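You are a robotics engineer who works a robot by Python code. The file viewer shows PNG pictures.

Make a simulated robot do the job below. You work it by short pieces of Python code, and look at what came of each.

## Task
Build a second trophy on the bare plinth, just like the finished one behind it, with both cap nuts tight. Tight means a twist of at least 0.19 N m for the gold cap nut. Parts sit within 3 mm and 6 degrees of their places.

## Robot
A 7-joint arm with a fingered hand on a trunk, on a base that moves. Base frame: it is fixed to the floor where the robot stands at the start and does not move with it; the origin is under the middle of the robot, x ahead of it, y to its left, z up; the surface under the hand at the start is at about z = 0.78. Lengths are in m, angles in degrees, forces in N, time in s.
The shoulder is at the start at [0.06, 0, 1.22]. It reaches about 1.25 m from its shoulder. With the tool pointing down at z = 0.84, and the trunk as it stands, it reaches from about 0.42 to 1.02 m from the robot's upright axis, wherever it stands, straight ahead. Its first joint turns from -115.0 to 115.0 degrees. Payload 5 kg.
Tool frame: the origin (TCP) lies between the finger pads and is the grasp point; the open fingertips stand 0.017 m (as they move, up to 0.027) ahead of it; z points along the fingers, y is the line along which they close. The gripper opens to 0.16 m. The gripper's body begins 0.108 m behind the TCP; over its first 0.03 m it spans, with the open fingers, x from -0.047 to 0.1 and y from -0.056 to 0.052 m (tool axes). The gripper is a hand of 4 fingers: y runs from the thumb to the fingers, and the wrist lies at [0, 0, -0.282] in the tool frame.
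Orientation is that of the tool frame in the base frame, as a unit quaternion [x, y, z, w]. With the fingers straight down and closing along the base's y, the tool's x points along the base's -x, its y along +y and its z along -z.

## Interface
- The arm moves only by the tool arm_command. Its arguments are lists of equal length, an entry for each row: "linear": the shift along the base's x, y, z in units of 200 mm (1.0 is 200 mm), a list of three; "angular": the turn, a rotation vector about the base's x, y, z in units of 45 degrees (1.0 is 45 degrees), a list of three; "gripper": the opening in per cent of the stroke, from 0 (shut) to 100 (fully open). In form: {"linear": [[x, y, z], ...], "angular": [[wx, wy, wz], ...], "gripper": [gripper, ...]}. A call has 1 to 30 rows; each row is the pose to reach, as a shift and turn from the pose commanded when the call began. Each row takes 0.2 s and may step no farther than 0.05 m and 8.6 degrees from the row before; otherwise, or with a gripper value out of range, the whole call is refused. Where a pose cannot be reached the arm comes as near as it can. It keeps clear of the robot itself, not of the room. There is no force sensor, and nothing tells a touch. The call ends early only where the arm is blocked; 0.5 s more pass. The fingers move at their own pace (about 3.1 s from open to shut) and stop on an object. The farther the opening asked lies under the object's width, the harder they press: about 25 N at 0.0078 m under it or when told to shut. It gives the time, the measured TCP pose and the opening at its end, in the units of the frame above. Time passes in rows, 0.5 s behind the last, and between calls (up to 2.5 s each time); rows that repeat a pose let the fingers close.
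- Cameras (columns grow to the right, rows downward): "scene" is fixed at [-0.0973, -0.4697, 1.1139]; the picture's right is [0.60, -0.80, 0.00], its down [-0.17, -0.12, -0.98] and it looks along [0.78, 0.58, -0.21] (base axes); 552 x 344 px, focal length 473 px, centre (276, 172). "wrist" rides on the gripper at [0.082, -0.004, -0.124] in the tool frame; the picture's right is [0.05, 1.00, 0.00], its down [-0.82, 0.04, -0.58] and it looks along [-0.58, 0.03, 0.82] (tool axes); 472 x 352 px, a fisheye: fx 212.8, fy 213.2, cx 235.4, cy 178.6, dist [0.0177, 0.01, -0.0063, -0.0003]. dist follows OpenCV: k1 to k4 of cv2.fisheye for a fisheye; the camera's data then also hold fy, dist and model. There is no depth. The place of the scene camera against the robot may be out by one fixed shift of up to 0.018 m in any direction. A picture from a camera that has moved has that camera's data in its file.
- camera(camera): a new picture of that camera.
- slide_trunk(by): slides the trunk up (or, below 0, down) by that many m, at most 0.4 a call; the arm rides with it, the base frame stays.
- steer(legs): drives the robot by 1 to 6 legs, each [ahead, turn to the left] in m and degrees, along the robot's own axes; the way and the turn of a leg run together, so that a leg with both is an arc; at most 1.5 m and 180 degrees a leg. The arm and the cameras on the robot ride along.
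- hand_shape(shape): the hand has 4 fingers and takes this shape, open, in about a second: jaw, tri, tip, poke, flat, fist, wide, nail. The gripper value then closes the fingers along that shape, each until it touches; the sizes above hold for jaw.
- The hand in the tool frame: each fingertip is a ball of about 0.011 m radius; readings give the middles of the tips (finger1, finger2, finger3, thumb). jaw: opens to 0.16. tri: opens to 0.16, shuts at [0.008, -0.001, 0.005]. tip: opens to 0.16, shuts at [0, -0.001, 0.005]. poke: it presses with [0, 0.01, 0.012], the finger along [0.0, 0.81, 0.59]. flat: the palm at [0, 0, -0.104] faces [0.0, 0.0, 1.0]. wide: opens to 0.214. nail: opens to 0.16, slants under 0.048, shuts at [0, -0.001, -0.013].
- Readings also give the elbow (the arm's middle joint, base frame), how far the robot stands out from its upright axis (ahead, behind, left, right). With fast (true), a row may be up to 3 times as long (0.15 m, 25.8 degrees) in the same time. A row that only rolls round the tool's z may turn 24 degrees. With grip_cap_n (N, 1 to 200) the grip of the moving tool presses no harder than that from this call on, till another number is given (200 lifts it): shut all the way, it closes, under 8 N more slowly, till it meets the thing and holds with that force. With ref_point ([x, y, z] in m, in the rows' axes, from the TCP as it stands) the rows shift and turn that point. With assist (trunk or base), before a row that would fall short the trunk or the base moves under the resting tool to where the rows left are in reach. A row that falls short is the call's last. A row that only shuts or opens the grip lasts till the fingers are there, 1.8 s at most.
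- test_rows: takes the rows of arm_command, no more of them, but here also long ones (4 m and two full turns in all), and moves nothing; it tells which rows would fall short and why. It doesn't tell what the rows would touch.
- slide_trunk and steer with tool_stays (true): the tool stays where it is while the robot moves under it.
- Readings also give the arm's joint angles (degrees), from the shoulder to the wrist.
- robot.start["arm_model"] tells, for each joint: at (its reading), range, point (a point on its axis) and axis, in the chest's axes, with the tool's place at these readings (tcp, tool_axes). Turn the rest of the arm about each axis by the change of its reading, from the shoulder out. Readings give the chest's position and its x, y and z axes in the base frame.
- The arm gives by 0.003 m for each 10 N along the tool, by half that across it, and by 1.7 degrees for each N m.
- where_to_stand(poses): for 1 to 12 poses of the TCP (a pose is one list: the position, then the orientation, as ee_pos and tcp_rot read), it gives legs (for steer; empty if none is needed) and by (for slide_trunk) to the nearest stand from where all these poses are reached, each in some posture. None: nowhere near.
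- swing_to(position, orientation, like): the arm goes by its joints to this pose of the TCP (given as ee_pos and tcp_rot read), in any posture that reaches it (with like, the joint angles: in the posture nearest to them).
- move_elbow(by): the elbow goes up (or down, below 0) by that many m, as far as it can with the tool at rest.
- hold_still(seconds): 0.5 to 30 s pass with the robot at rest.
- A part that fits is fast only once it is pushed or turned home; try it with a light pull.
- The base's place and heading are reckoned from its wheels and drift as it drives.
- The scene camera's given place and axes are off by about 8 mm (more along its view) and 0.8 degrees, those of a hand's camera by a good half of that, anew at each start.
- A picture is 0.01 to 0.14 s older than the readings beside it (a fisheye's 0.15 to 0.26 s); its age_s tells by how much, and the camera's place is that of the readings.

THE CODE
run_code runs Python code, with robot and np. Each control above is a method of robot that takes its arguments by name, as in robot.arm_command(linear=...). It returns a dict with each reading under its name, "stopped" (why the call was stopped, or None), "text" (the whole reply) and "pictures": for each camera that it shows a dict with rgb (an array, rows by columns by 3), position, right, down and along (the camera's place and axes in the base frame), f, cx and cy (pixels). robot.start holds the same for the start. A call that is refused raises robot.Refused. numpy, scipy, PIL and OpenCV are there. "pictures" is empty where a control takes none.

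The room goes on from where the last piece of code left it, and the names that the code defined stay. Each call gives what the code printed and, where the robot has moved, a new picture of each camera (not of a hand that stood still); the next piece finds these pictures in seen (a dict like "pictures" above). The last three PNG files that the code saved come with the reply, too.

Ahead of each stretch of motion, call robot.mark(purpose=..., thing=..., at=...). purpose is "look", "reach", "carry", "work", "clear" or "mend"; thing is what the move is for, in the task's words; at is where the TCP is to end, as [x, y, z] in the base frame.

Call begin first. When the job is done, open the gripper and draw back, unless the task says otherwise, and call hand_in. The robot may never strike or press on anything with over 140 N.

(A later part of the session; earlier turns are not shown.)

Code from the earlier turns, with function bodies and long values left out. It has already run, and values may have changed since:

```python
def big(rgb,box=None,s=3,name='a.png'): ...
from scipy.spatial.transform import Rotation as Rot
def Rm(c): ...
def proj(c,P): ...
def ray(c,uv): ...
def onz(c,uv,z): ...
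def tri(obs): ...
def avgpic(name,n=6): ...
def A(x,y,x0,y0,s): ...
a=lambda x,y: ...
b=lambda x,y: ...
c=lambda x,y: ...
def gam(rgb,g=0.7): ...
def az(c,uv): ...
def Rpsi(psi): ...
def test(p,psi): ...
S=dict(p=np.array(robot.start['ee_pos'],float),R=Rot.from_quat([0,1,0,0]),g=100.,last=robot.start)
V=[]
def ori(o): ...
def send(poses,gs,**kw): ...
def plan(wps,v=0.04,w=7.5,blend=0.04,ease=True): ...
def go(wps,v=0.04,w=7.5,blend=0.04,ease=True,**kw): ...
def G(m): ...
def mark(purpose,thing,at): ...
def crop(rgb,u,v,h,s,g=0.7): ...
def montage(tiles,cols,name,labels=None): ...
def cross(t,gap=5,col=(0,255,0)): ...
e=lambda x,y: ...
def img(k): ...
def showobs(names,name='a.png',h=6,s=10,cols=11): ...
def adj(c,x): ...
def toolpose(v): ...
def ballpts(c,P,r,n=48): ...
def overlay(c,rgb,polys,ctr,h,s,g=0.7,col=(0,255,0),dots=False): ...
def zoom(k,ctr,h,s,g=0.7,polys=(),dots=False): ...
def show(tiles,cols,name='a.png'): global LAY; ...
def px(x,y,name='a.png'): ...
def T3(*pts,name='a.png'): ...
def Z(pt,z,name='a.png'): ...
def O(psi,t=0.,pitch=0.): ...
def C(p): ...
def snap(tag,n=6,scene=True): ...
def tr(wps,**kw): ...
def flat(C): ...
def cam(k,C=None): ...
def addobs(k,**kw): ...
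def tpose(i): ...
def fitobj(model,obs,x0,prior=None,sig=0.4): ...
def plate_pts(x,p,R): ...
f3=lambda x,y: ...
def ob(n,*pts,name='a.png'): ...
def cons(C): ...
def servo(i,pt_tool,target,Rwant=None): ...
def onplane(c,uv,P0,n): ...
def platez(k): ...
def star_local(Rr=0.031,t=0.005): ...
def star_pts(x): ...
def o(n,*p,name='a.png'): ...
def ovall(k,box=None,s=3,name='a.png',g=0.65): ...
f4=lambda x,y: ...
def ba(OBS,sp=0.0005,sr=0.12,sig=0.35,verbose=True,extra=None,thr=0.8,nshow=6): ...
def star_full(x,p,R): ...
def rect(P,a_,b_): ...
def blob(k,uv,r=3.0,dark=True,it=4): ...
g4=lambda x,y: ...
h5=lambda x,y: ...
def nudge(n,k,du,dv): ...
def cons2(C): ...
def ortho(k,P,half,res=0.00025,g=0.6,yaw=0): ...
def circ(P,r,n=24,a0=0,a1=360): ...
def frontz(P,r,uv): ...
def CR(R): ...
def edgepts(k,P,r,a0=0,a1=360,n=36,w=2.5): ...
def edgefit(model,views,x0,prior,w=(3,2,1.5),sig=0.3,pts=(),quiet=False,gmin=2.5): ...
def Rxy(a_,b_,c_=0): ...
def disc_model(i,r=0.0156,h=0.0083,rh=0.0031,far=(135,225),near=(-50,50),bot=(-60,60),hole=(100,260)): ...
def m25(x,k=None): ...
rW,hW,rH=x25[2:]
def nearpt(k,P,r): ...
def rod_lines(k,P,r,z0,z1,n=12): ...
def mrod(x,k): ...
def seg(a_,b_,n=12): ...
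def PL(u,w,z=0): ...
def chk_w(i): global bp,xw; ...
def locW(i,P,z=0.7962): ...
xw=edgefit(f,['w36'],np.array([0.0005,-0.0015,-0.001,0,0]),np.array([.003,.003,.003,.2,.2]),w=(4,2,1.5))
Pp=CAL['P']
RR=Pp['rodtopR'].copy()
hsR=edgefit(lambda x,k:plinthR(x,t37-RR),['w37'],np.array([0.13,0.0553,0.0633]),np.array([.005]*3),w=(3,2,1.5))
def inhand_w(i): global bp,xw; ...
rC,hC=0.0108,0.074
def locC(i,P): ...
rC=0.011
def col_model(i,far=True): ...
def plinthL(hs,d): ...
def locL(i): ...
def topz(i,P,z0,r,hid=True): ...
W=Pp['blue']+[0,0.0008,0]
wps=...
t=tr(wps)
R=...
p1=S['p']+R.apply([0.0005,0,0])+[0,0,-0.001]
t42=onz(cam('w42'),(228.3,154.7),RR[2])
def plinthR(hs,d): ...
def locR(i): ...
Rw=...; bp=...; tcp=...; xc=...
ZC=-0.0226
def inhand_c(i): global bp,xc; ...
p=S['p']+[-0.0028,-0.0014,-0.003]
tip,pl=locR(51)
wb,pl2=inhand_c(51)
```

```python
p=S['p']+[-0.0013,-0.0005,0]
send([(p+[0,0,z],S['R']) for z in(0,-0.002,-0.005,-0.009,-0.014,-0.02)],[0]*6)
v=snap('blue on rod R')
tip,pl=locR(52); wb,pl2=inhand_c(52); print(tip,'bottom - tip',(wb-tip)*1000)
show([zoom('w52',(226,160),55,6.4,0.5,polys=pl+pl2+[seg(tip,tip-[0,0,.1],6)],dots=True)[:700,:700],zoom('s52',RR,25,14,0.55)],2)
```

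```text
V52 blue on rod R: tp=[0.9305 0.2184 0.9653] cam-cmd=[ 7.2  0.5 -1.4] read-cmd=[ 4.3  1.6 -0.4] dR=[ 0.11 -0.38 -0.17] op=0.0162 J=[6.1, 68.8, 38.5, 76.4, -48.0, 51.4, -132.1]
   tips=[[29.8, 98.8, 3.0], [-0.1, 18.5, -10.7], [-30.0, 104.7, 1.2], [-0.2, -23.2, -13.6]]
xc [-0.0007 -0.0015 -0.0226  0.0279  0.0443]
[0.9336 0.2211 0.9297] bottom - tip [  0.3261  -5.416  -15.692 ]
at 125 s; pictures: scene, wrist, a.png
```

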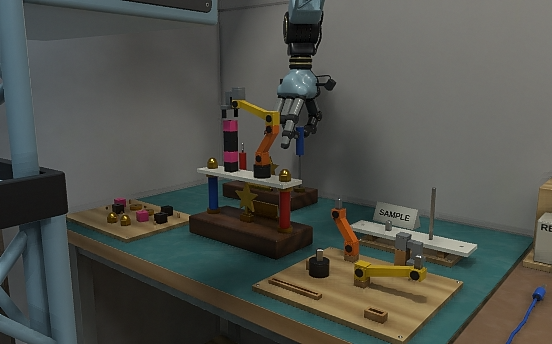

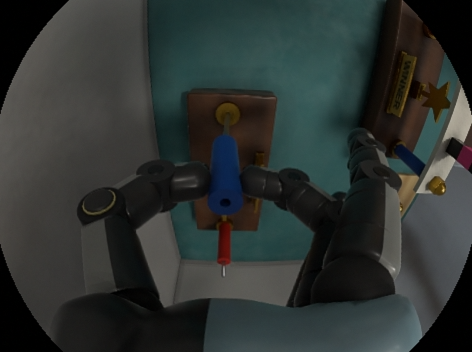

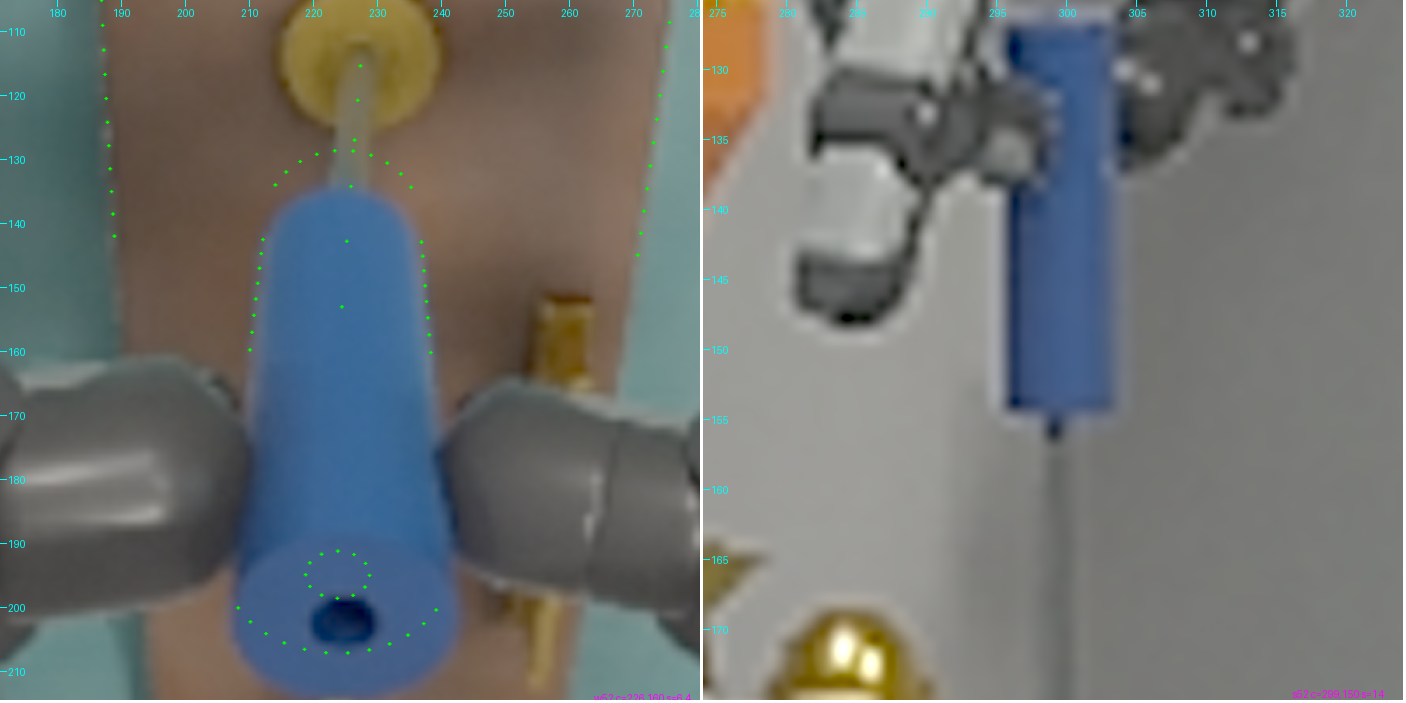

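```python
xc=edgefit(col_model(52),['w52'],np.array([-0.003,-0.0015,-0.0265,0.02,0]),np.array([.003,.003,.0007,.1,.1]),w=(5,3,2,1.5))
p,R=tpose(52); ax=Rxy(*xc[3:]); top=p+R.apply(xc[:3]); wb=p+R.apply(xc[:3]+ax.apply([0,0,hC])); print((top-tip)*1000,(wb-tip)*1000, R.inv().apply(tip-p)*1000)
```

```text
edgefit rms 0.82 x [-0.0019 -0.0007 -0.0282  0.0404  0.0161] sd [0.0004 0.0001 0.0004 0.002  0.004 ]
[-2.3569 -0.9184 63.8016] [  0.6226  -2.1339 -10.1284] [-2.806  -2.9289 35.6187]
at 125 s; pictures: none, as the robot has not moved
```

```python
p=S['p']+[0.0018,0.0012,0]; dz=-0.0865
send([(p+[0,0,dz*f_],S['R']) for f_ in(0.01,0.08,0.22,0.42,0.63,0.82,0.94,1.0)],[0]*8)
v=snap('blue down',scene=False)
mark('clear','blue column',(0.93,0.22,0.97))
p=S['p'].copy()
send([(p,S['R'])],[G(0.040)])
go([(p+[0,0,0.085],None,None)],v=0.035)
v=snap('blue left')
print('blue top',topz(54,locR(54)[0],0.9015,rC))
show([zoom('w53',(226,170),50,7,0.5),zoom('w54',(226,125),50,7,0.5)],2)
```

```text
V53 blue down: tp=[0.9294 0.219  0.8783] cam-cmd=[ 4.4 -0.1 -1.8] read-cmd=[ 3.8  1.  -0.5] dR=[ 0.09 -0.39 -0.21] op=0.0161 J=[4.4, 76.0, 36.3, 72.3, -50.8, 47.7, -131.5]
   tips=[[30.2, 96.1, 3.2], [0.6, 17.1, -10.8], [-30.2, 104.2, 0.7], [0.2, -21.8, -13.7]]
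V54 blue left: tp=[0.9317 0.2213 0.9658] cam-cmd=[6.7 2.2 0.7] read-cmd=[5.  1.8 0.1] dR=[ 0.09 -0.52 -0.04] op=0.0385 J=[5.8, 69.1, 38.5, 75.8, -47.9, 51.5, -132.2]
   tips=[[29.4, 125.0, -15.8], [0.0, 30.0, -11.5], [-30.1, 125.2, -14.4], [0.0, -33.3, -13.8]]
blue top 0.9020320268113483
at 130 s; pictures: scene, wrist, a.png
```

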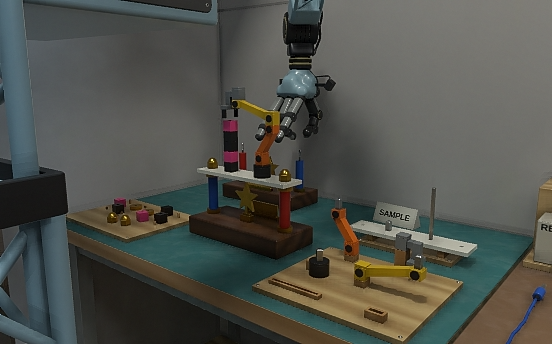

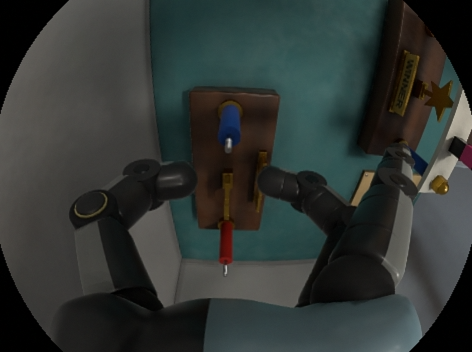

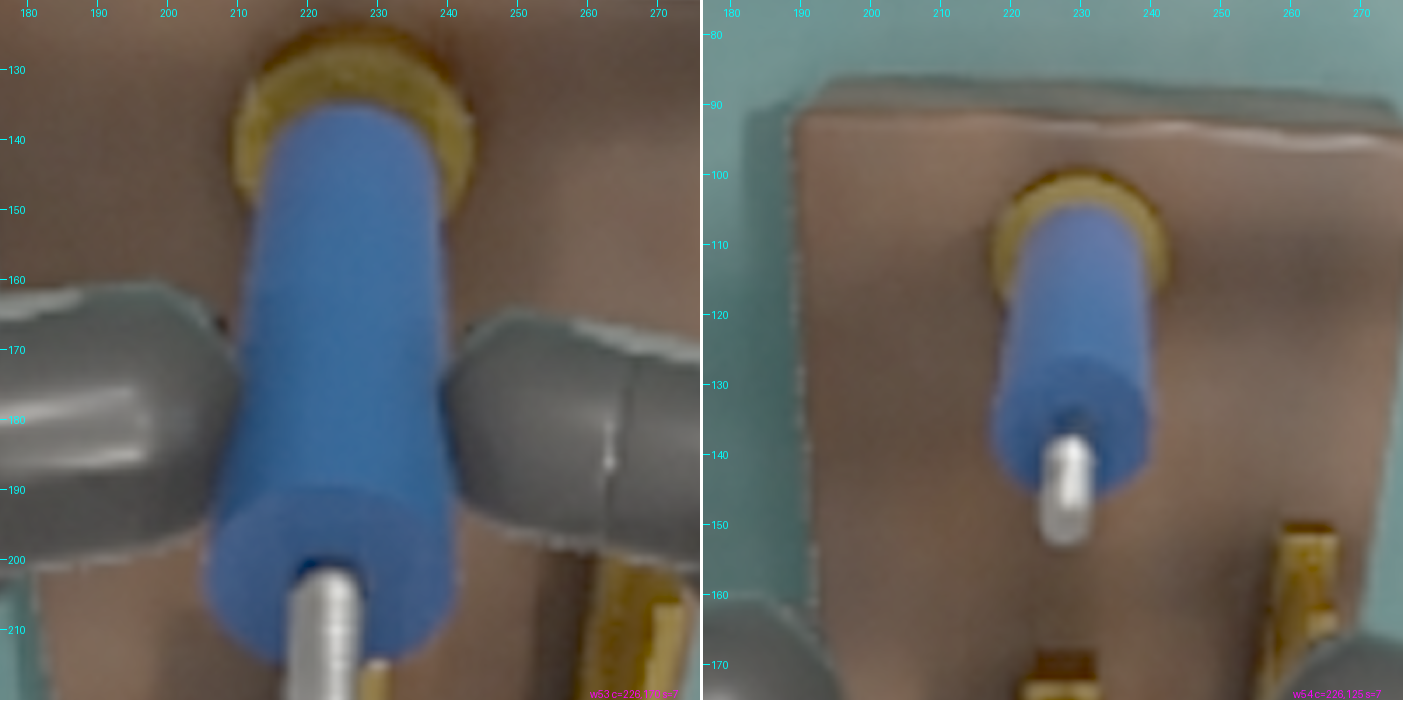

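```python
show([zoom('w32',(150,255),45,7,0.8),zoom('w42',(172,280),45,7,0.8),zoom('w23',(35,205),45,7,0.8)],3)
```

```text
at 130 s; pictures: a.png
```

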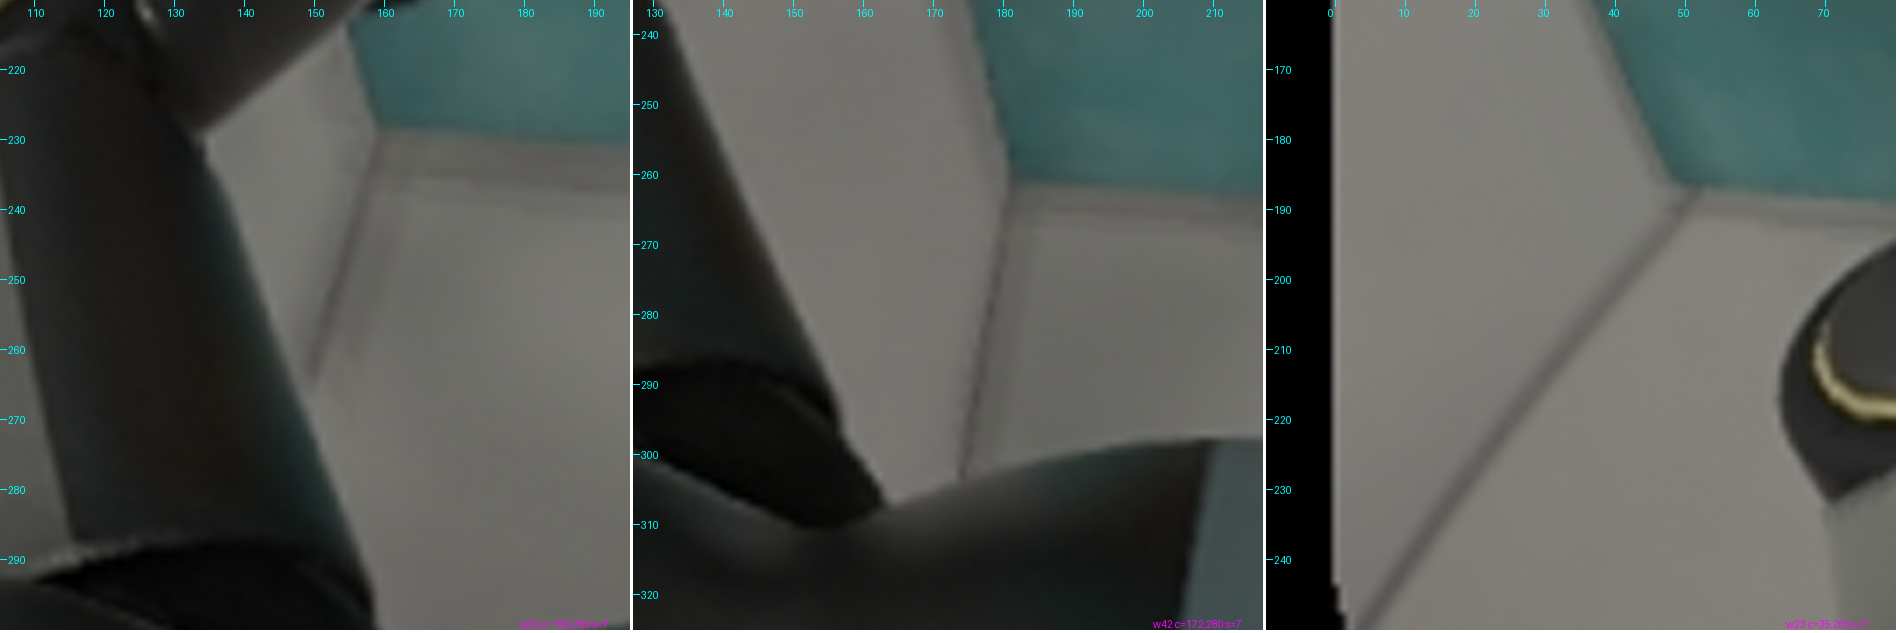

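```python
A_=np.zeros((2,2));b_=np.zeros(2)
for q in[(325,330),(975,400),(1500,430)]:
    k,uv=px(*q); d=az(cam(k),uv); M=np.eye(2)-np.outer(d,d); A_+=M;b_+=M@cam(k)['position'][:2]
print('corner',np.linalg.solve(A_,b_))
zW=Pp['W2'][2]
def reachW(name,psi,vias):
    W=Pp[name]+[0,0.0003,0]; Rw=O(psi); tcp=np.r_[W[:2],0.808]-Rw.apply([0,-0.0015,0])
    wps=vias+[(C(tcp+[0.003,-0.003,0.10]),CR(Rw),None),(C(tcp+[0,0,0.04]),None,None),(C(tcp+[0,0,0.012]),None,None)]
    t=tr(wps);print(t); assert t.startswith('every')
    mark('reach','gold washer',tcp-[0,0,0.018]); go(wps,blend=0.05)
    v=snap('above '+name); i=len(V)-1
    Wm,pl=locW(i,W,zW); p,R=tpose(i); print(Wm,R.inv().apply(Wm-p))
    show([zoom('w%d'%i,(226,160),100,3.5,0.55,polys=pl,dots=True),zoom('s%d'%i,v['tp'],35,10,0.55)],2); return Wm
S['off']=np.array([0.004,0.0007,-0.0015]); Roff=Rot.from_rotvec(np.radians([-0.1,-0.1,0.3]))
Wm=reachW('W2',-93,[((0.87,0.30,1.0),CR(O(50)),None),((0.76,0.44,1.0),CR(O(-20)),None)])
```

```text
corner [1.0721 0.6384]
would fall short: row 14, 15 (row 14: joint 7 at its end (1 is at the shoulder); short by 0.016 m and 82.0 degrees; another posture of the arm reaches the last pose; with assist the robot looks for a place from which the rows are in reach)
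Traceback (most recent call last):
  File "code84", line 16, in <module>
    Wm=reachW('W2',-93,[((0.87,0.30,1.0),CR(O(50)),None),((0.76,0.44,1.0),CR(O(-20)),None)])
  File "code84", line 10, in reachW
    t=tr(wps);print(t); assert t.startswith('every')
                               ~~~~~~~~~~~~^^^^^^^^^
AssertionError
at 130 s; pictures: scene, wrist
```

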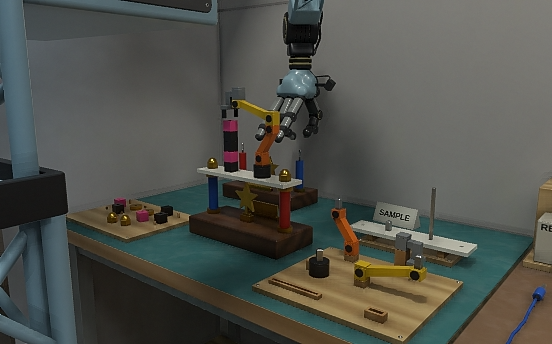

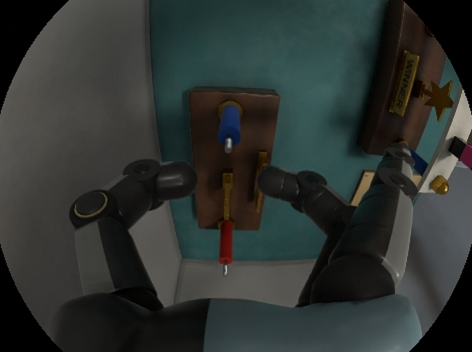

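```python
def rotrows(poses):
    out=[];prev=np.zeros(3)
    for p,R in poses:
        r=(R*S['R'].inv()).as_rotvec(degrees=True); n=np.linalg.norm(r)
        if n>1e-6:
            r2=r*(n-360)/n
            if np.linalg.norm(r2-prev)<np.linalg.norm(r-prev): r=r2
        out.append([float(x) for x in r/45]); prev=r
    return out
def send(poses,gs,**kw):
    for i in range(0,len(poses),30):
        ch=poses[i:i+30]
        r=robot.arm_command(linear=[list(map(float,(p-S['p'])/0.2)) for p,R in ch],angular=rotrows(ch),gripper=[float(np.clip(g,0,100)) for g in gs[i:i+30]],**kw)
        S['last']=r; S['p']=ch[-1][0].copy(); S['R']=ch[-1][1]; S['g']=gs[i:i+30][-1]
        if r['stopped']:
            print('STOPPED',r['stopped'],r['text']); S['p']=np.array(r['ee_pos'])-S['off']; S['R']=Rot.from_quat(r['tcp_rot']); raise RuntimeError('stopped')
    return r
def tr(wps,**kw):
    ps,gs=plan(wps,**kw); n=len(ps); ps=ps[::max(1,len(ps)//28+1)]+[ps[-1]]
    return robot.test_rows(linear=[list(map(float,(p-S['p'])/0.2)) for p,R in ps],angular=rotrows(ps),gripper=[50]*len(ps))['text'].split('\n')[0]+f' ({n} rows)'
def reachW(name,psi,vias):
    W=Pp[name]+[0,0.0003,0]; Rw=O(psi); tcp=np.r_[W[:2],0.808]-Rw.apply([0,-0.0015,0])
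    wps=vias+[(C(tcp+[0.003,-0.003,0.10]),CR(Rw),None),(C(tcp+[0,0,0.012]),None,None)]
    t=tr(wps,w=8.3);print(t); assert t.startswith('every')
    mark('reach','gold washer',tcp-[0,0,0.018]); go(wps,w=8.3,blend=0.05)
    v=snap('above '+name); i=len(V)-1
    Wm,pl=locW(i,W,zW); p,R=tpose(i); print(Wm,R.inv().apply(Wm-p))
    show([zoom('w%d'%i,(226,160),100,3.5,0.55,polys=pl,dots=True),zoom('s%d'%i,v['tp'],35,10,0.55)],2); return Wm
Wm=reachW('W2',-93,[((0.87,0.30,1.0),CR(O(50)),None),((0.76,0.44,1.0),CR(O(-20)),None)])
```

```text
every row is in reach (25 rows)
V55 above W2: tp=[0.6097 0.4612 0.8221] cam-cmd=[3.1 2.8 0.6] read-cmd=[3.1 2.9 0.4] dR=[-0.13  0.22 -0.09] op=0.0385 J=[-46.5, 65.3, -1.4, 97.9, 5.6, 17.1, 43.9]
   tips=[[29.4, 125.0, -15.8], [0.0, 30.0, -11.5], [-30.1, 125.2, -14.4], [0.0, -33.3, -13.8]]
edgefit rms 0.68 x [0.6075 0.4609] sd [0.0001 0.0001]
[0.6075 0.4609 0.796 ] [-0.0003 -0.002   0.0261]
at 135 s; pictures: scene, wrist, a.png
```

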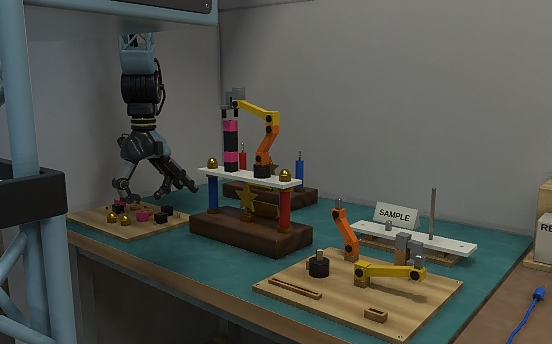

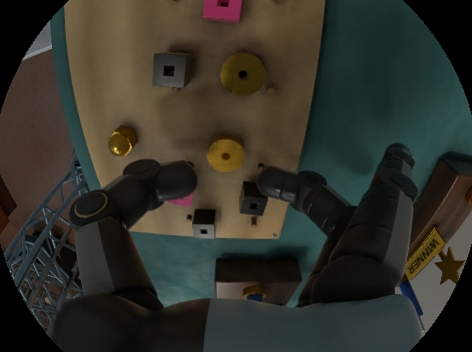

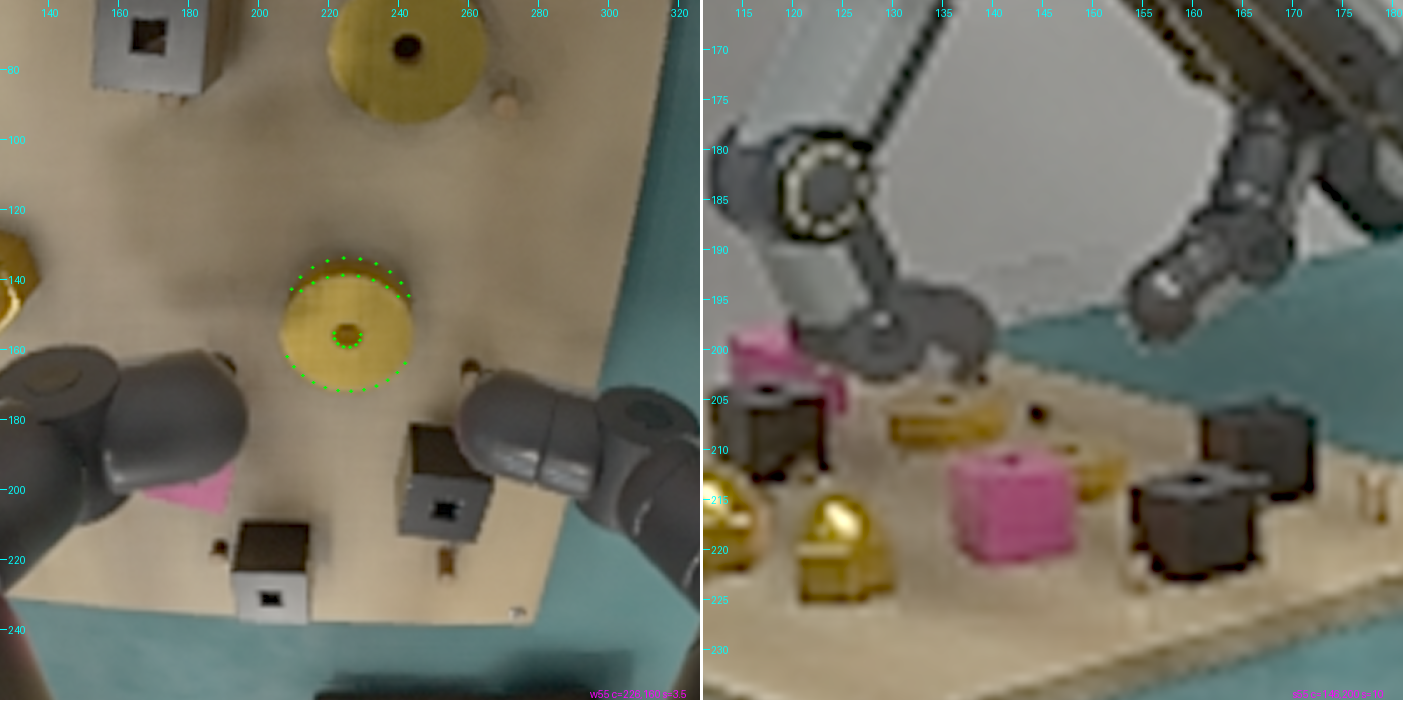

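```python
def downW(Wm,psi,z=0.790):
    i=len(V)-1
    pc,Rc=servo(i,[0.0,-0.0015,0],[Wm[0],Wm[1],z],O(psi))
    go([(pc+[0,0,0.008],Rc,None),(pc,Rc,None)],v=0.012,blend=0.004,ease=False)
    v=snap('at washer'); i=len(V)-1
    Wm,pl=locW(i,Wm,zW); p,R=tpose(i); print(Wm,R.inv().apply(Wm-p),'hole px',proj(cam('w%d'%i),Wm)[0])
    show([zoom('w%d'%i,(226,170),70,5,0.55,polys=pl,dots=True),zoom('s%d'%i,v['tp']+[0,0,0.01],25,14,0.55)],2); return Wm
Wm=downW(Wm,-93)
```

```text
V56 at washer: tp=[0.6093 0.4593 0.7886] cam-cmd=[ 3.4  1.3 -0.8] read-cmd=[4.2 1.4 0.5] dR=[0.2  0.24 0.05] op=0.0395 J=[-46.3, 68.7, -1.3, 96.0, 5.5, 15.1, 43.4]
   tips=[[29.4, 125.0, -15.8], [0.2, 29.9, -11.0], [-30.1, 125.2, -14.4], [0.0, -33.3, -13.8]]
edgefit rms 0.85 x [0.6075 0.4595] sd [0.0001 0.0001]
[0.6075 0.4595 0.796 ] [ 0.0001 -0.0018 -0.0074] hole px [224.0291 179.6825]
at 136 s; pictures: scene, wrist, a.png
```

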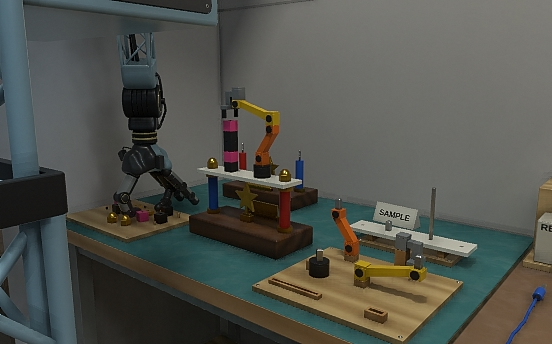

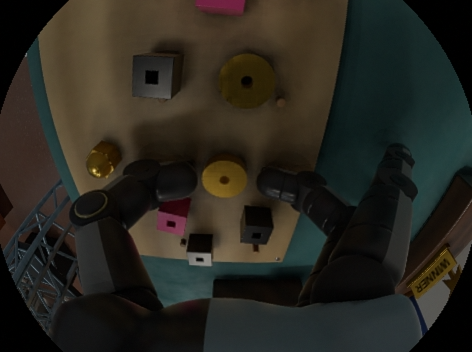

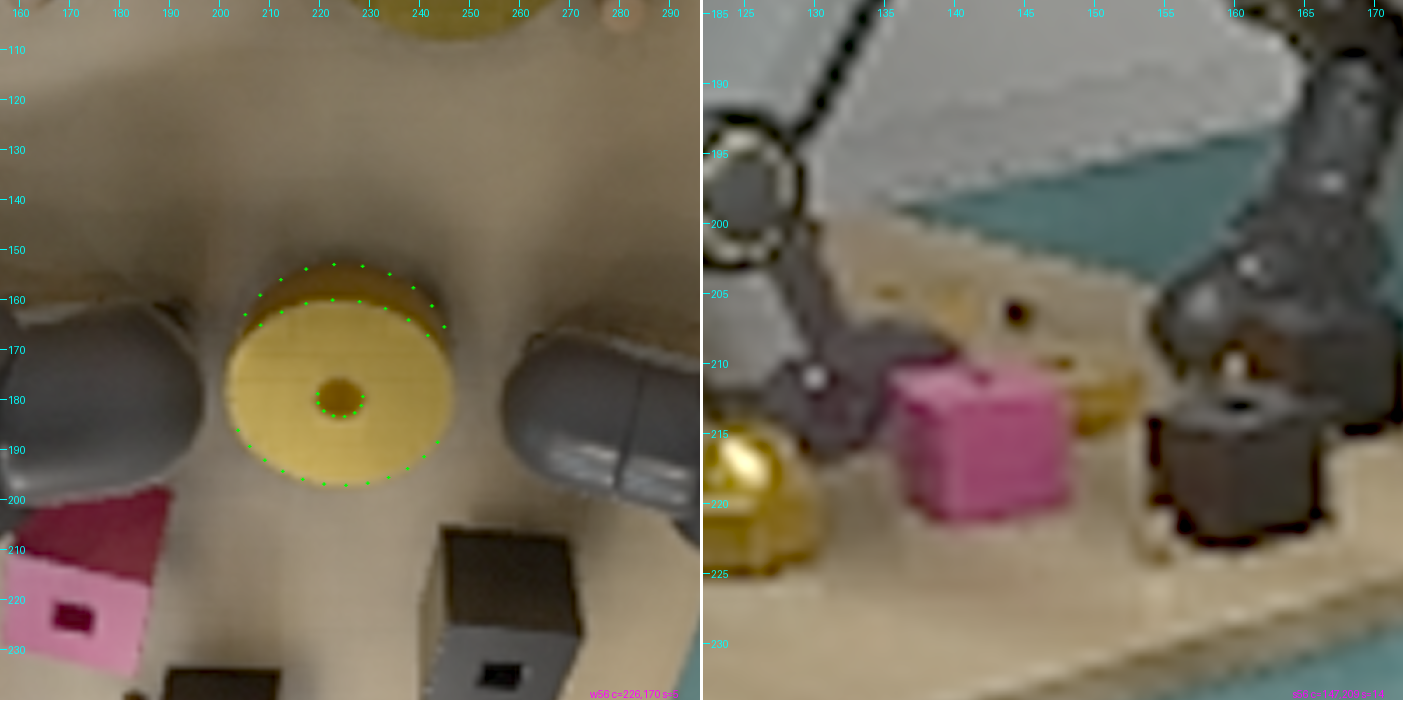

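```python
def pinchW(dx,dy,dz=0):
    p,R=tpose(len(V)-1); p1=S['p']+R.apply([dx,dy,0])+[0,0,dz]
    send([(p1,S['R']),(p1,S['R'])],[S['g'],0],grip_cap_n=5)
    print(S['last']['opening'],S['last']['fingertips'])
    p=S['p'].copy()
    send([(p+[0,0,z],S['R']) for z in(0.005,0.013,0.021,0.035,0.055)],[0]*5)
    print(S['last']['opening']); return 0.017<S['last']['opening']<0.024
def locCol(i,P):
    k='w%d'%i; u=cam(k)['position']-np.array(P); a0=np.degrees(np.arctan2(u[1],u[0]))
    def m(x,k=k):
        Q=np.r_[x[:2],0.9015+x[2]]; return [circ(Q,rC,8,a0-70,a0+70),circ(Q-[0,0,hC],rC,8,a0-60,a0+60),circ(Q-[0,0,hC],rW,10,a0-80,a0+80)]+rod_lines(k,Q,rC,0.845,0.895,10)
    x=edgefit(m,[k],np.r_[P[:2],0],np.array([.003,.003,.0004]),w=(4,2,1.5)); return np.r_[x[:2],0.9296+x[2]],m(x)
def overRod(P,vias):
    global xw
    Rw=O(0); tcp=P+[0,0,0.007]-Rw.apply([0.001,-0.0013,0.0096])
    wps=vias+[(C(tcp+[-0.005,0,0.04]),CR(Rw),None),(C(tcp),None,None)]
    t=tr(wps,v=0.035);print(t); assert t.startswith('every')
    go(wps,v=0.035,blend=0.04)
    v=snap('washer over rod'); xw=np.array([0.001,-0.0013,0,0,0]); return chkRod(P)
def chkRod(P):
    i=len(V)-1
    tip,pl=locCol(i,P); wb,pl2=inhand_w(i); print(tip,'bottom - tip',(wb-tip)*1000)
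    show([zoom('w%d'%i,(226,148),50,7,0.5,polys=pl+pl2,dots=True),zoom('s%d'%i,P,14,25,0.55)],2); return wb-tip
mark('reach','gold washer',(0.6093,0.4595,0.789))
if pinchW(-0.001,0):
    mark('carry','gold washer',(0.931,0.221,0.913))
    S['off']=np.array([0.005,0.0015,-0.001]); Roff=Rot.from_rotvec(np.radians([0,-0.1,0.1]))
    d=overRod(np.array([0.9308,0.2208,0.9296]),[((0.63,0.46,0.94),None,None),((0.79,0.43,0.99),CR(O(-50)),None),((0.87,0.30,0.99),CR(O(-15)),None)])
```

```text
0.0317 [[0.0294, 0.125, -0.0158], [0.0006, 0.0244, -0.0118], [-0.0301, 0.1252, -0.0144], [0.0003, -0.0281, -0.0144]]
0.0091
at 139 s; pictures: scene, wrist
```

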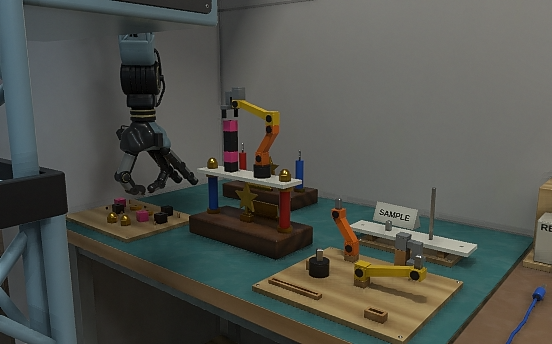

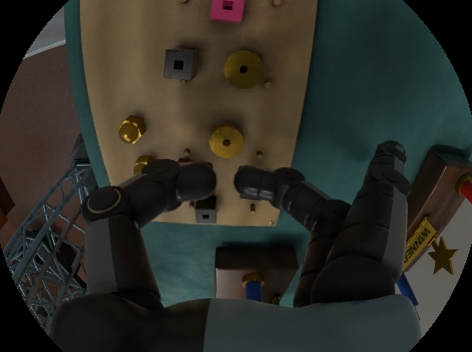

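```python
v=snap('missed W2'); Wm,pl=locW(57,Wm,zW); print(Wm)
mark('mend','gold washer',(0.6093,0.4595,0.7905))
pc,Rc=servo(57,[0.0,-0.0015,0],[Wm[0],Wm[1],0.7905],O(-93))
print(pc,V[56]['cp'])
pc=np.r_[V[56]['cp'][:2]+[0,0.001]+(Wm[:2]-[0.6075,0.4600])*0.5,V[56]['cp'][2]+0.002]; Rc=V[56]['cR']
send([(pc+[0,0,0.045],Rc),(pc+[0,0,0.04],Rc),(pc+[0,0,0.034],Rc),(pc+[0,0,0.026],Rc)],[G(0.039)]*4)
print(S['last']['opening'])
go([(pc,Rc,None)],v=0.01,ease=False)
v=snap('at washer'); i=len(V)-1
Wm,pl=locW(i,Wm,zW); p,R=tpose(i); print(Wm,R.inv().apply(Wm-p),'hole px',proj(cam('w%d'%i),Wm)[0])
show([zoom('w%d'%i,(226,170),70,5,0.55,polys=pl,dots=True)],1)
```

```text
V57 missed W2: tp=[0.6109 0.4582 0.843 ] cam-cmd=[ 5.   1.1 -1.5] read-cmd=[ 2.6  2.7 -2. ] dR=[0.17 0.23 0.11] op=0.0091 J=[-46.0, 62.9, -0.9, 99.8, 3.5, 17.0, 45.1]
   tips=[[30.0, 120.5, -10.0], [-0.3, 13.6, -11.5], [-30.1, 125.2, -14.4], [0.2, -17.7, -14.2]]
edgefit rms 0.85 x [0.6087 0.4596] sd [0.0001 0.0001]
[0.6087 0.4596 0.796 ]
[0.6052 0.4584 0.792 ] [0.6059 0.458  0.7894]
0.0382
V58 at washer: tp=[0.6113 0.4592 0.7892] cam-cmd=[ 4.8  0.4 -2.2] read-cmd=[ 4.1  0.9 -1.5] dR=[0.2 0.2 0.1] op=0.0387 J=[-45.9, 68.6, -0.8, 96.0, 3.7, 15.2, 44.9]
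   tips=[[29.8, 124.8, -14.6], [-0.2, 29.4, -11.4], [-30.1, 125.2, -14.4], [-0.1, -33.3, -14.2]]
edgefit rms 0.82 x [0.6085 0.4603] sd [0.0001 0.0001]
[0.6085 0.4603 0.796 ] [ 0.0009 -0.0029 -0.0068] hole px [222.5052 178.0469]
at 141 s; pictures: scene, wrist, a.png
```

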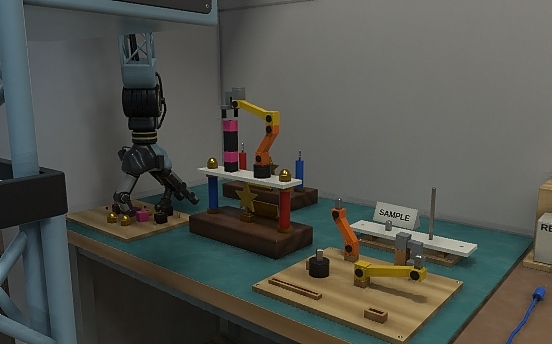

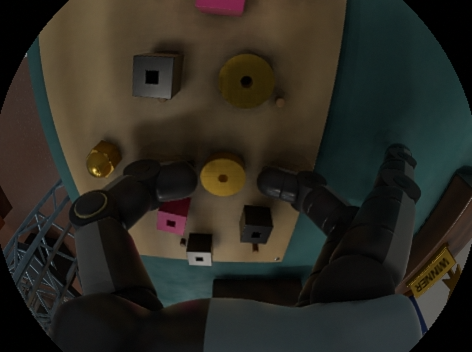

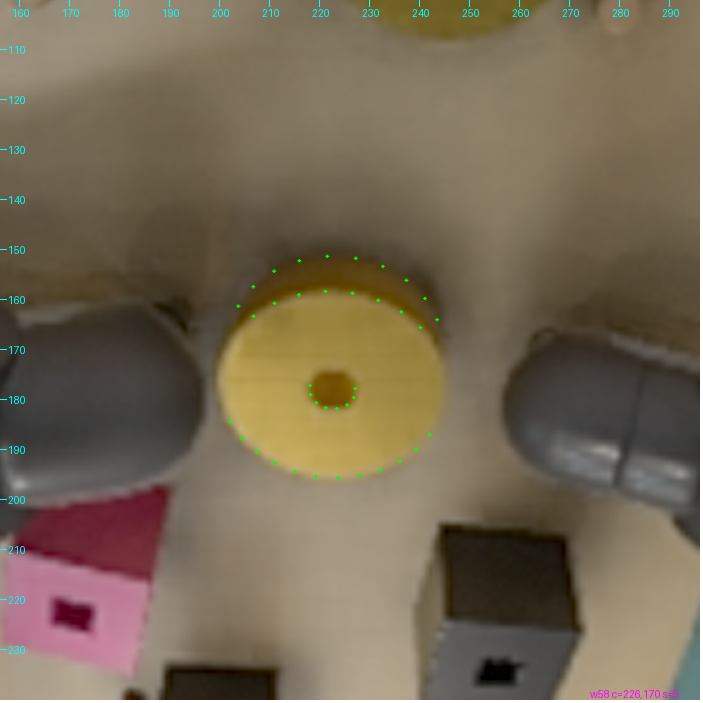

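```python
def pinchW(dx,dy,dz=0):
    p,R=tpose(len(V)-1); p1=S['p']+R.apply([dx,dy,0])+[0,0,dz]
    send([(p1,S['R']),(p1,S['R'])],[S['g'],0],grip_cap_n=5)
    for _ in range(3):
        print(S['last']['opening'],S['last']['fingertips'],S['last']['time'])
        if S['last']['opening']<0.026: break
        send([(p1,S['R'])]*2,[0,0])
    if S['last']['opening']>=0.026: return False
    p=S['p'].copy()
    send([(p+[0,0,z],S['R']) for z in(0.005,0.013,0.021,0.035,0.055)],[0]*5)
    print(S['last']['opening']); return 0.017<S['last']['opening']<0.024
if pinchW(0,-0.001,0.0005):
    mark('carry','gold washer',(0.931,0.221,0.913))
    S['off']=np.array([0.005,0.0015,-0.001]); Roff=Rot.from_rotvec(np.radians([0,-0.1,0.1]))
    d=overRod(np.array([0.9308,0.2208,0.9296]),[((0.63,0.46,0.94),None,None),((0.79,0.43,0.99),CR(O(-50)),None),((0.87,0.30,0.99),CR(O(-15)),None)])
```

```text
0.0278 [[0.0303, 0.1211, -0.0112], [-0.0008, 0.0234, -0.0128], [-0.0303, 0.1222, -0.0119], [0.0002, -0.0277, -0.0146]] 142.3
0.0253 [[0.0302, 0.1039, -0.0001], [-0.0006, 0.0222, -0.0121], [-0.0311, 0.1099, -0.0029], [0.0001, -0.0269, -0.0141]] 143.2
0.0229
every row is in reach (18 rows)
V59 washer over rod: tp=[0.9322 0.2209 0.9446] cam-cmd=[ 5.4  0.3 -2.6] read-cmd=[ 5.6  1.7 -4.4] dR=[-0.31 -0.15 -0.04] op=0.0229 J=[-4.2, 66.0, 20.6, 74.5, -27.7, 44.5, -56.4]
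   tips=[[30.2, 100.1, 1.8], [0.4, 21.1, -12.0], [-29.7, 109.2, -2.7], [0.2, -26.0, -14.2]]
edgefit rms 0.98 x [0.9307 0.2181 0.0003] sd [0.0002 0.0001 0.0004]
edgefit rms 0.94 x [-0.0003 -0.0025 -0.0004 -0.1954 -0.0366] sd [0.0002 0.0001 0.0003 0.0148 0.0087]
[0.9307 0.2181 0.9299] bottom - tip [2.1714 2.176  5.6701]
at 149 s; pictures: scene, wrist, a.png
```

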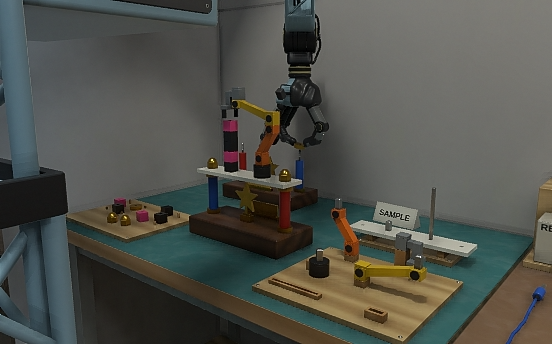

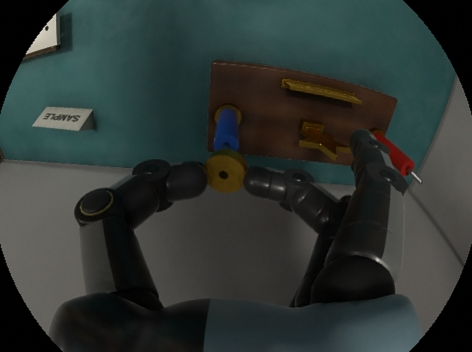

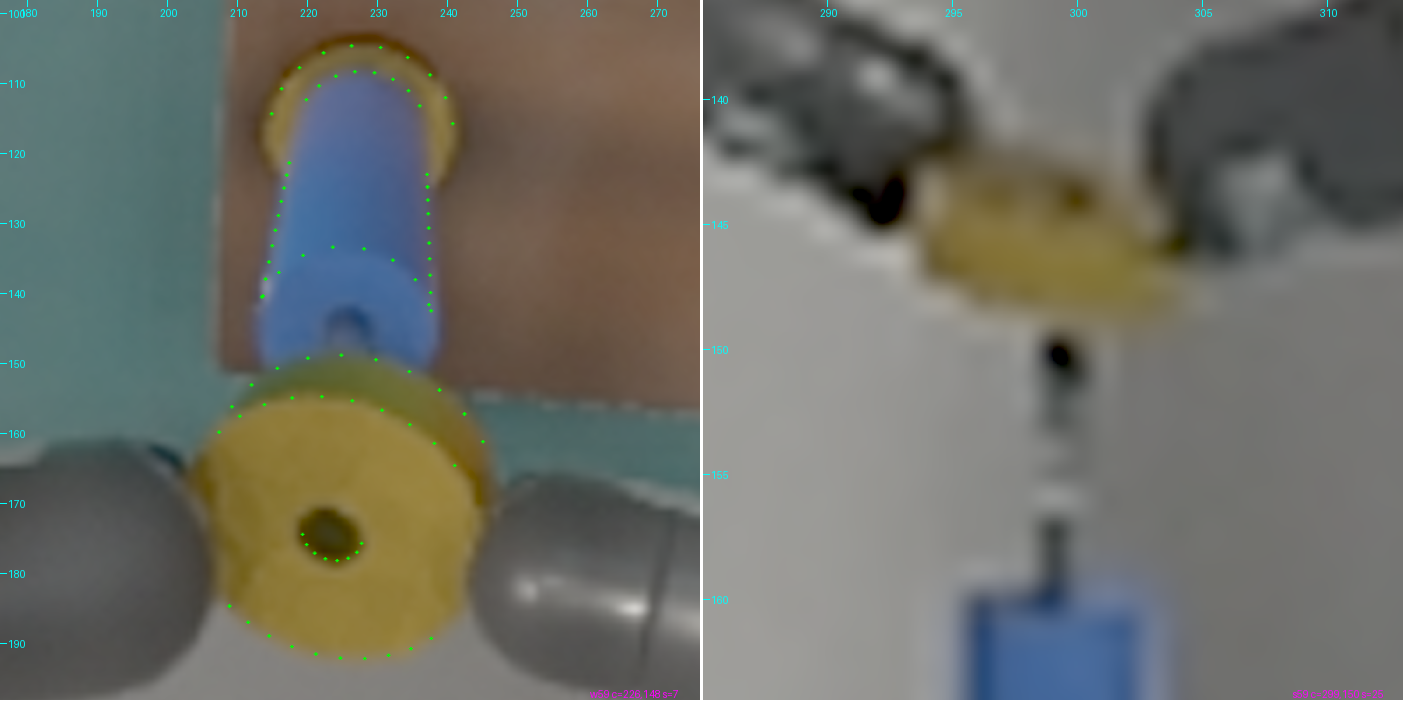

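```python
def inhand_w(i,z=None):
    global xw,bp
    f=disc_model(i,rW,hW,rH,hole=(0,330)); x0=xw.copy()
    if z is not None: x0[2]=z
    xw=edgefit(f,['w%d'%i],x0,np.array([.003,.003,.0008,.3,.3])); bp=xw[:3]+Rxy(*xw[3:]).apply([0,0,hW]); p,R=tpose(i); return p+R.apply(bp),f(xw)
wb,_=inhand_w(59,-0.001); print(np.degrees(xw[3:]))
tip,_=locCol(59,RR)
pc,Rc=servo(59,bp,tip+[0,0,0.004],O(0)*Rxy(*xw[3:]).inv())
go([(pc,Rc,None)],w=5,ease=False)
v=snap('washer levelled'); d=chkRod(RR)
```

```text
edgefit rms 0.62 x [ 0.0006 -0.0026 -0.0019 -0.2079 -0.0214] sd [0.0003 0.0001 0.0005 0.0142 0.0095]
[-11.9139  -1.2276]
edgefit rms 0.98 x [0.9307 0.2181 0.0003] sd [0.0002 0.0001 0.0004]
V60 washer levelled: tp=[0.931  0.2208 0.9416] cam-cmd=[ 5.1  0.9 -2.2] read-cmd=[ 5.2  2.5 -2.6] dR=[-0.26  0.03  0.05] op=0.0229 J=[-11.7, 67.8, 14.6, 69.0, -30.8, 53.5, -51.4]
   tips=[[30.2, 100.1, 1.8], [0.4, 21.1, -12.0], [-29.7, 109.2, -2.7], [0.2, -26.0, -14.2]]
edgefit rms 1.14 x [0.931  0.2179 0.0002] sd [0.0002 0.0001 0.0004]
edgefit rms 0.55 x [ 0.0004 -0.0026 -0.0015 -0.2011 -0.032 ] sd [0.0003 0.0001 0.0004 0.0138 0.0089]
[0.931  0.2179 0.9298] bottom - tip [-0.3088  0.6237  4.1396]
at 150 s; pictures: scene, wrist, a.png
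```

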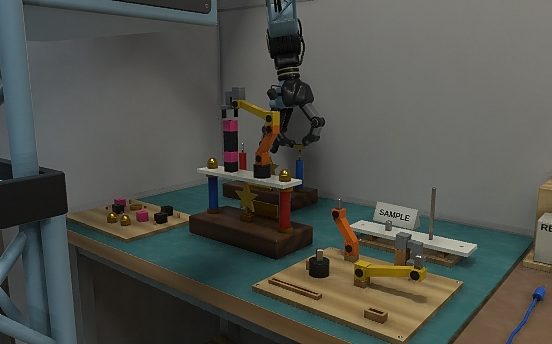

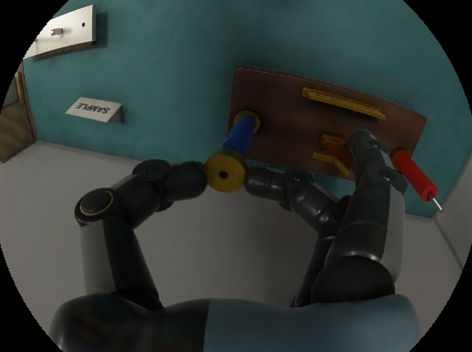

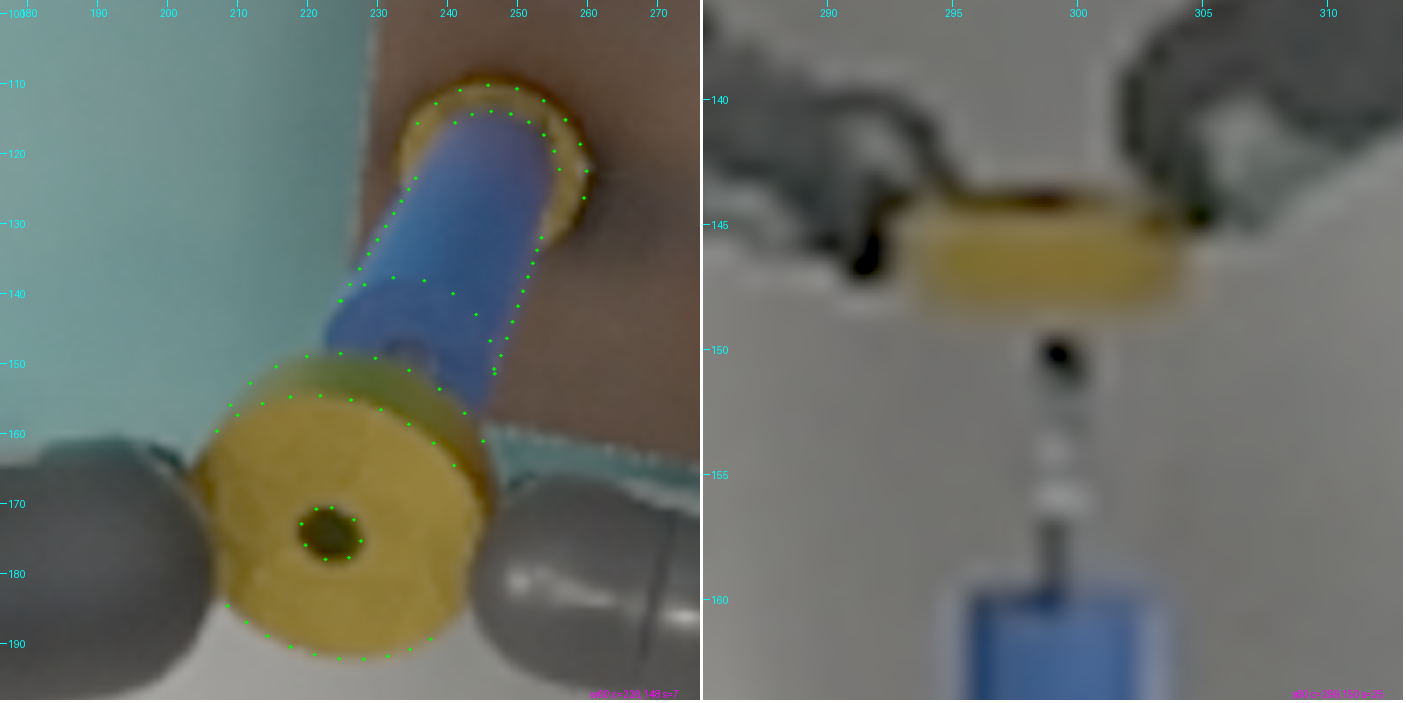

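```python
p=S['p']+[0.0009,-0.0007,0]
send([(p+[0,0,z],S['R']) for z in(-0.001,-0.004,-0.008,-0.013,-0.018)],[0]*5)
v=snap('washer on tip'); i=len(V)-1
f=disc_model(i,rW,hW,rH); xw=edgefit(lambda x,k:f(x)[:3],['w%d'%i],xw,np.array([.003,.003,.0008,.3,.3])); p,R=tpose(i); print(p+R.apply(xw[:3]),(R*Rxy(*xw[3:])).apply([0,0,-1]))
show([zoom('w%d'%i,(226,165),35,10,0.5),zoom('s%d'%i,RR,14,25,0.55)],2)
```

```text
V61 washer on tip: tp=[0.9312 0.2198 0.9261] cam-cmd=[4.4 0.6 0.2] read-cmd=[ 2.5  2.  -0. ] dR=[-0.29  0.1   0.02] op=0.0233 J=[-11.8, 69.3, 14.3, 68.2, -31.0, 52.8, -51.3]
   tips=[[30.2, 100.1, 1.8], [0.4, 21.1, -12.0], [-29.7, 109.2, -2.7], [0.2, -26.0, -14.2]]
edgefit rms 0.65 x [ 0.0004 -0.0021 -0.0018 -0.1932 -0.0511] sd [0.0003 0.0001 0.0004 0.015  0.0097]
[0.9309 0.2181 0.9282] [-0.0251  0.0142  0.9996]
at 151 s; pictures: scene, wrist, a.png
```

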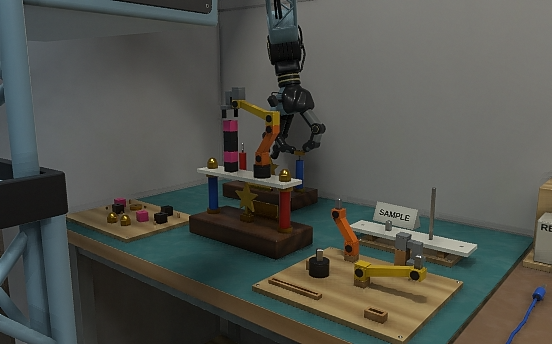

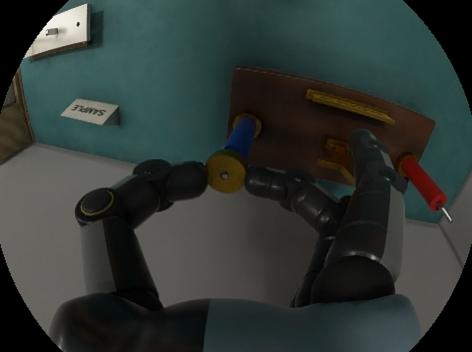

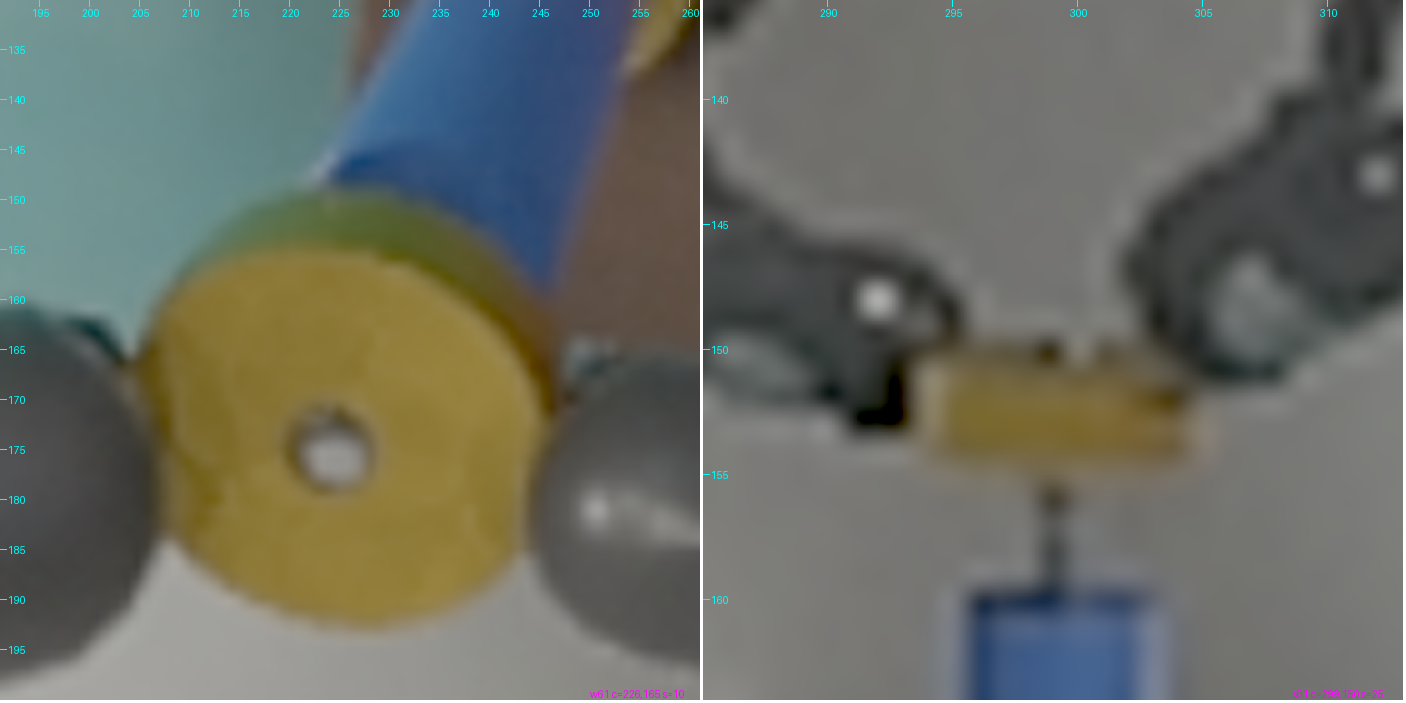

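```python
p=S['p']+[0,0.0003,0]
send([(p+[0,0,z],S['R']) for z in(-0.006,-0.012,-0.0155)],[0]*3)
mark('clear','gold washer',(0.93,0.22,0.97))
p=S['p'].copy()
send([(p,S['R'])],[G(0.039)]); print(S['last']['opening'])
S['off']=np.array([0.004,0.001,-0.0015]); Roff=Rot.from_rotvec(np.radians([0,0.1,0.15]))
Pp['W3'][:2]=locW(56,Pp['W3'],zW)[0][:2]+[0.0008,-0.0003]
Wm=reachW('W3',-49,[(p+[0,0,0.075],None,None),((0.85,0.33,1.0),CR(O(-15)),None),((0.73,0.47,0.97),CR(O(-42)),None)])
print('upper washer top R', frontz(RR,rW,(299,156.5)))
```

```text
0.0389
edgefit rms 0.88 x [0.621  0.5248] sd [0.0001 0.    ]
every row is in reach (17 rows)
V62 above W3: tp=[0.6201 0.5261 0.8197] cam-cmd=[ 1.2  1.4 -1.8] read-cmd=[ 1.8  2.4 -0.8] dR=[-0.14  0.23  0.26] op=0.0393 J=[-44.8, 68.3, 5.3, 88.5, -12.1, 23.9, 16.8]
   tips=[[29.7, 124.6, -14.9], [-0.8, 30.6, -11.5], [-30.2, 124.4, -14.9], [-0.1, -32.8, -13.9]]
edgefit rms 0.66 x [0.6206 0.5246] sd [0.0001 0.0001]
[0.6206 0.5246 0.796 ] [-0.0014 -0.0006  0.0237]
upper washer top R 0.9143721876485011
at 158 s; pictures: scene, wrist, a.png
```

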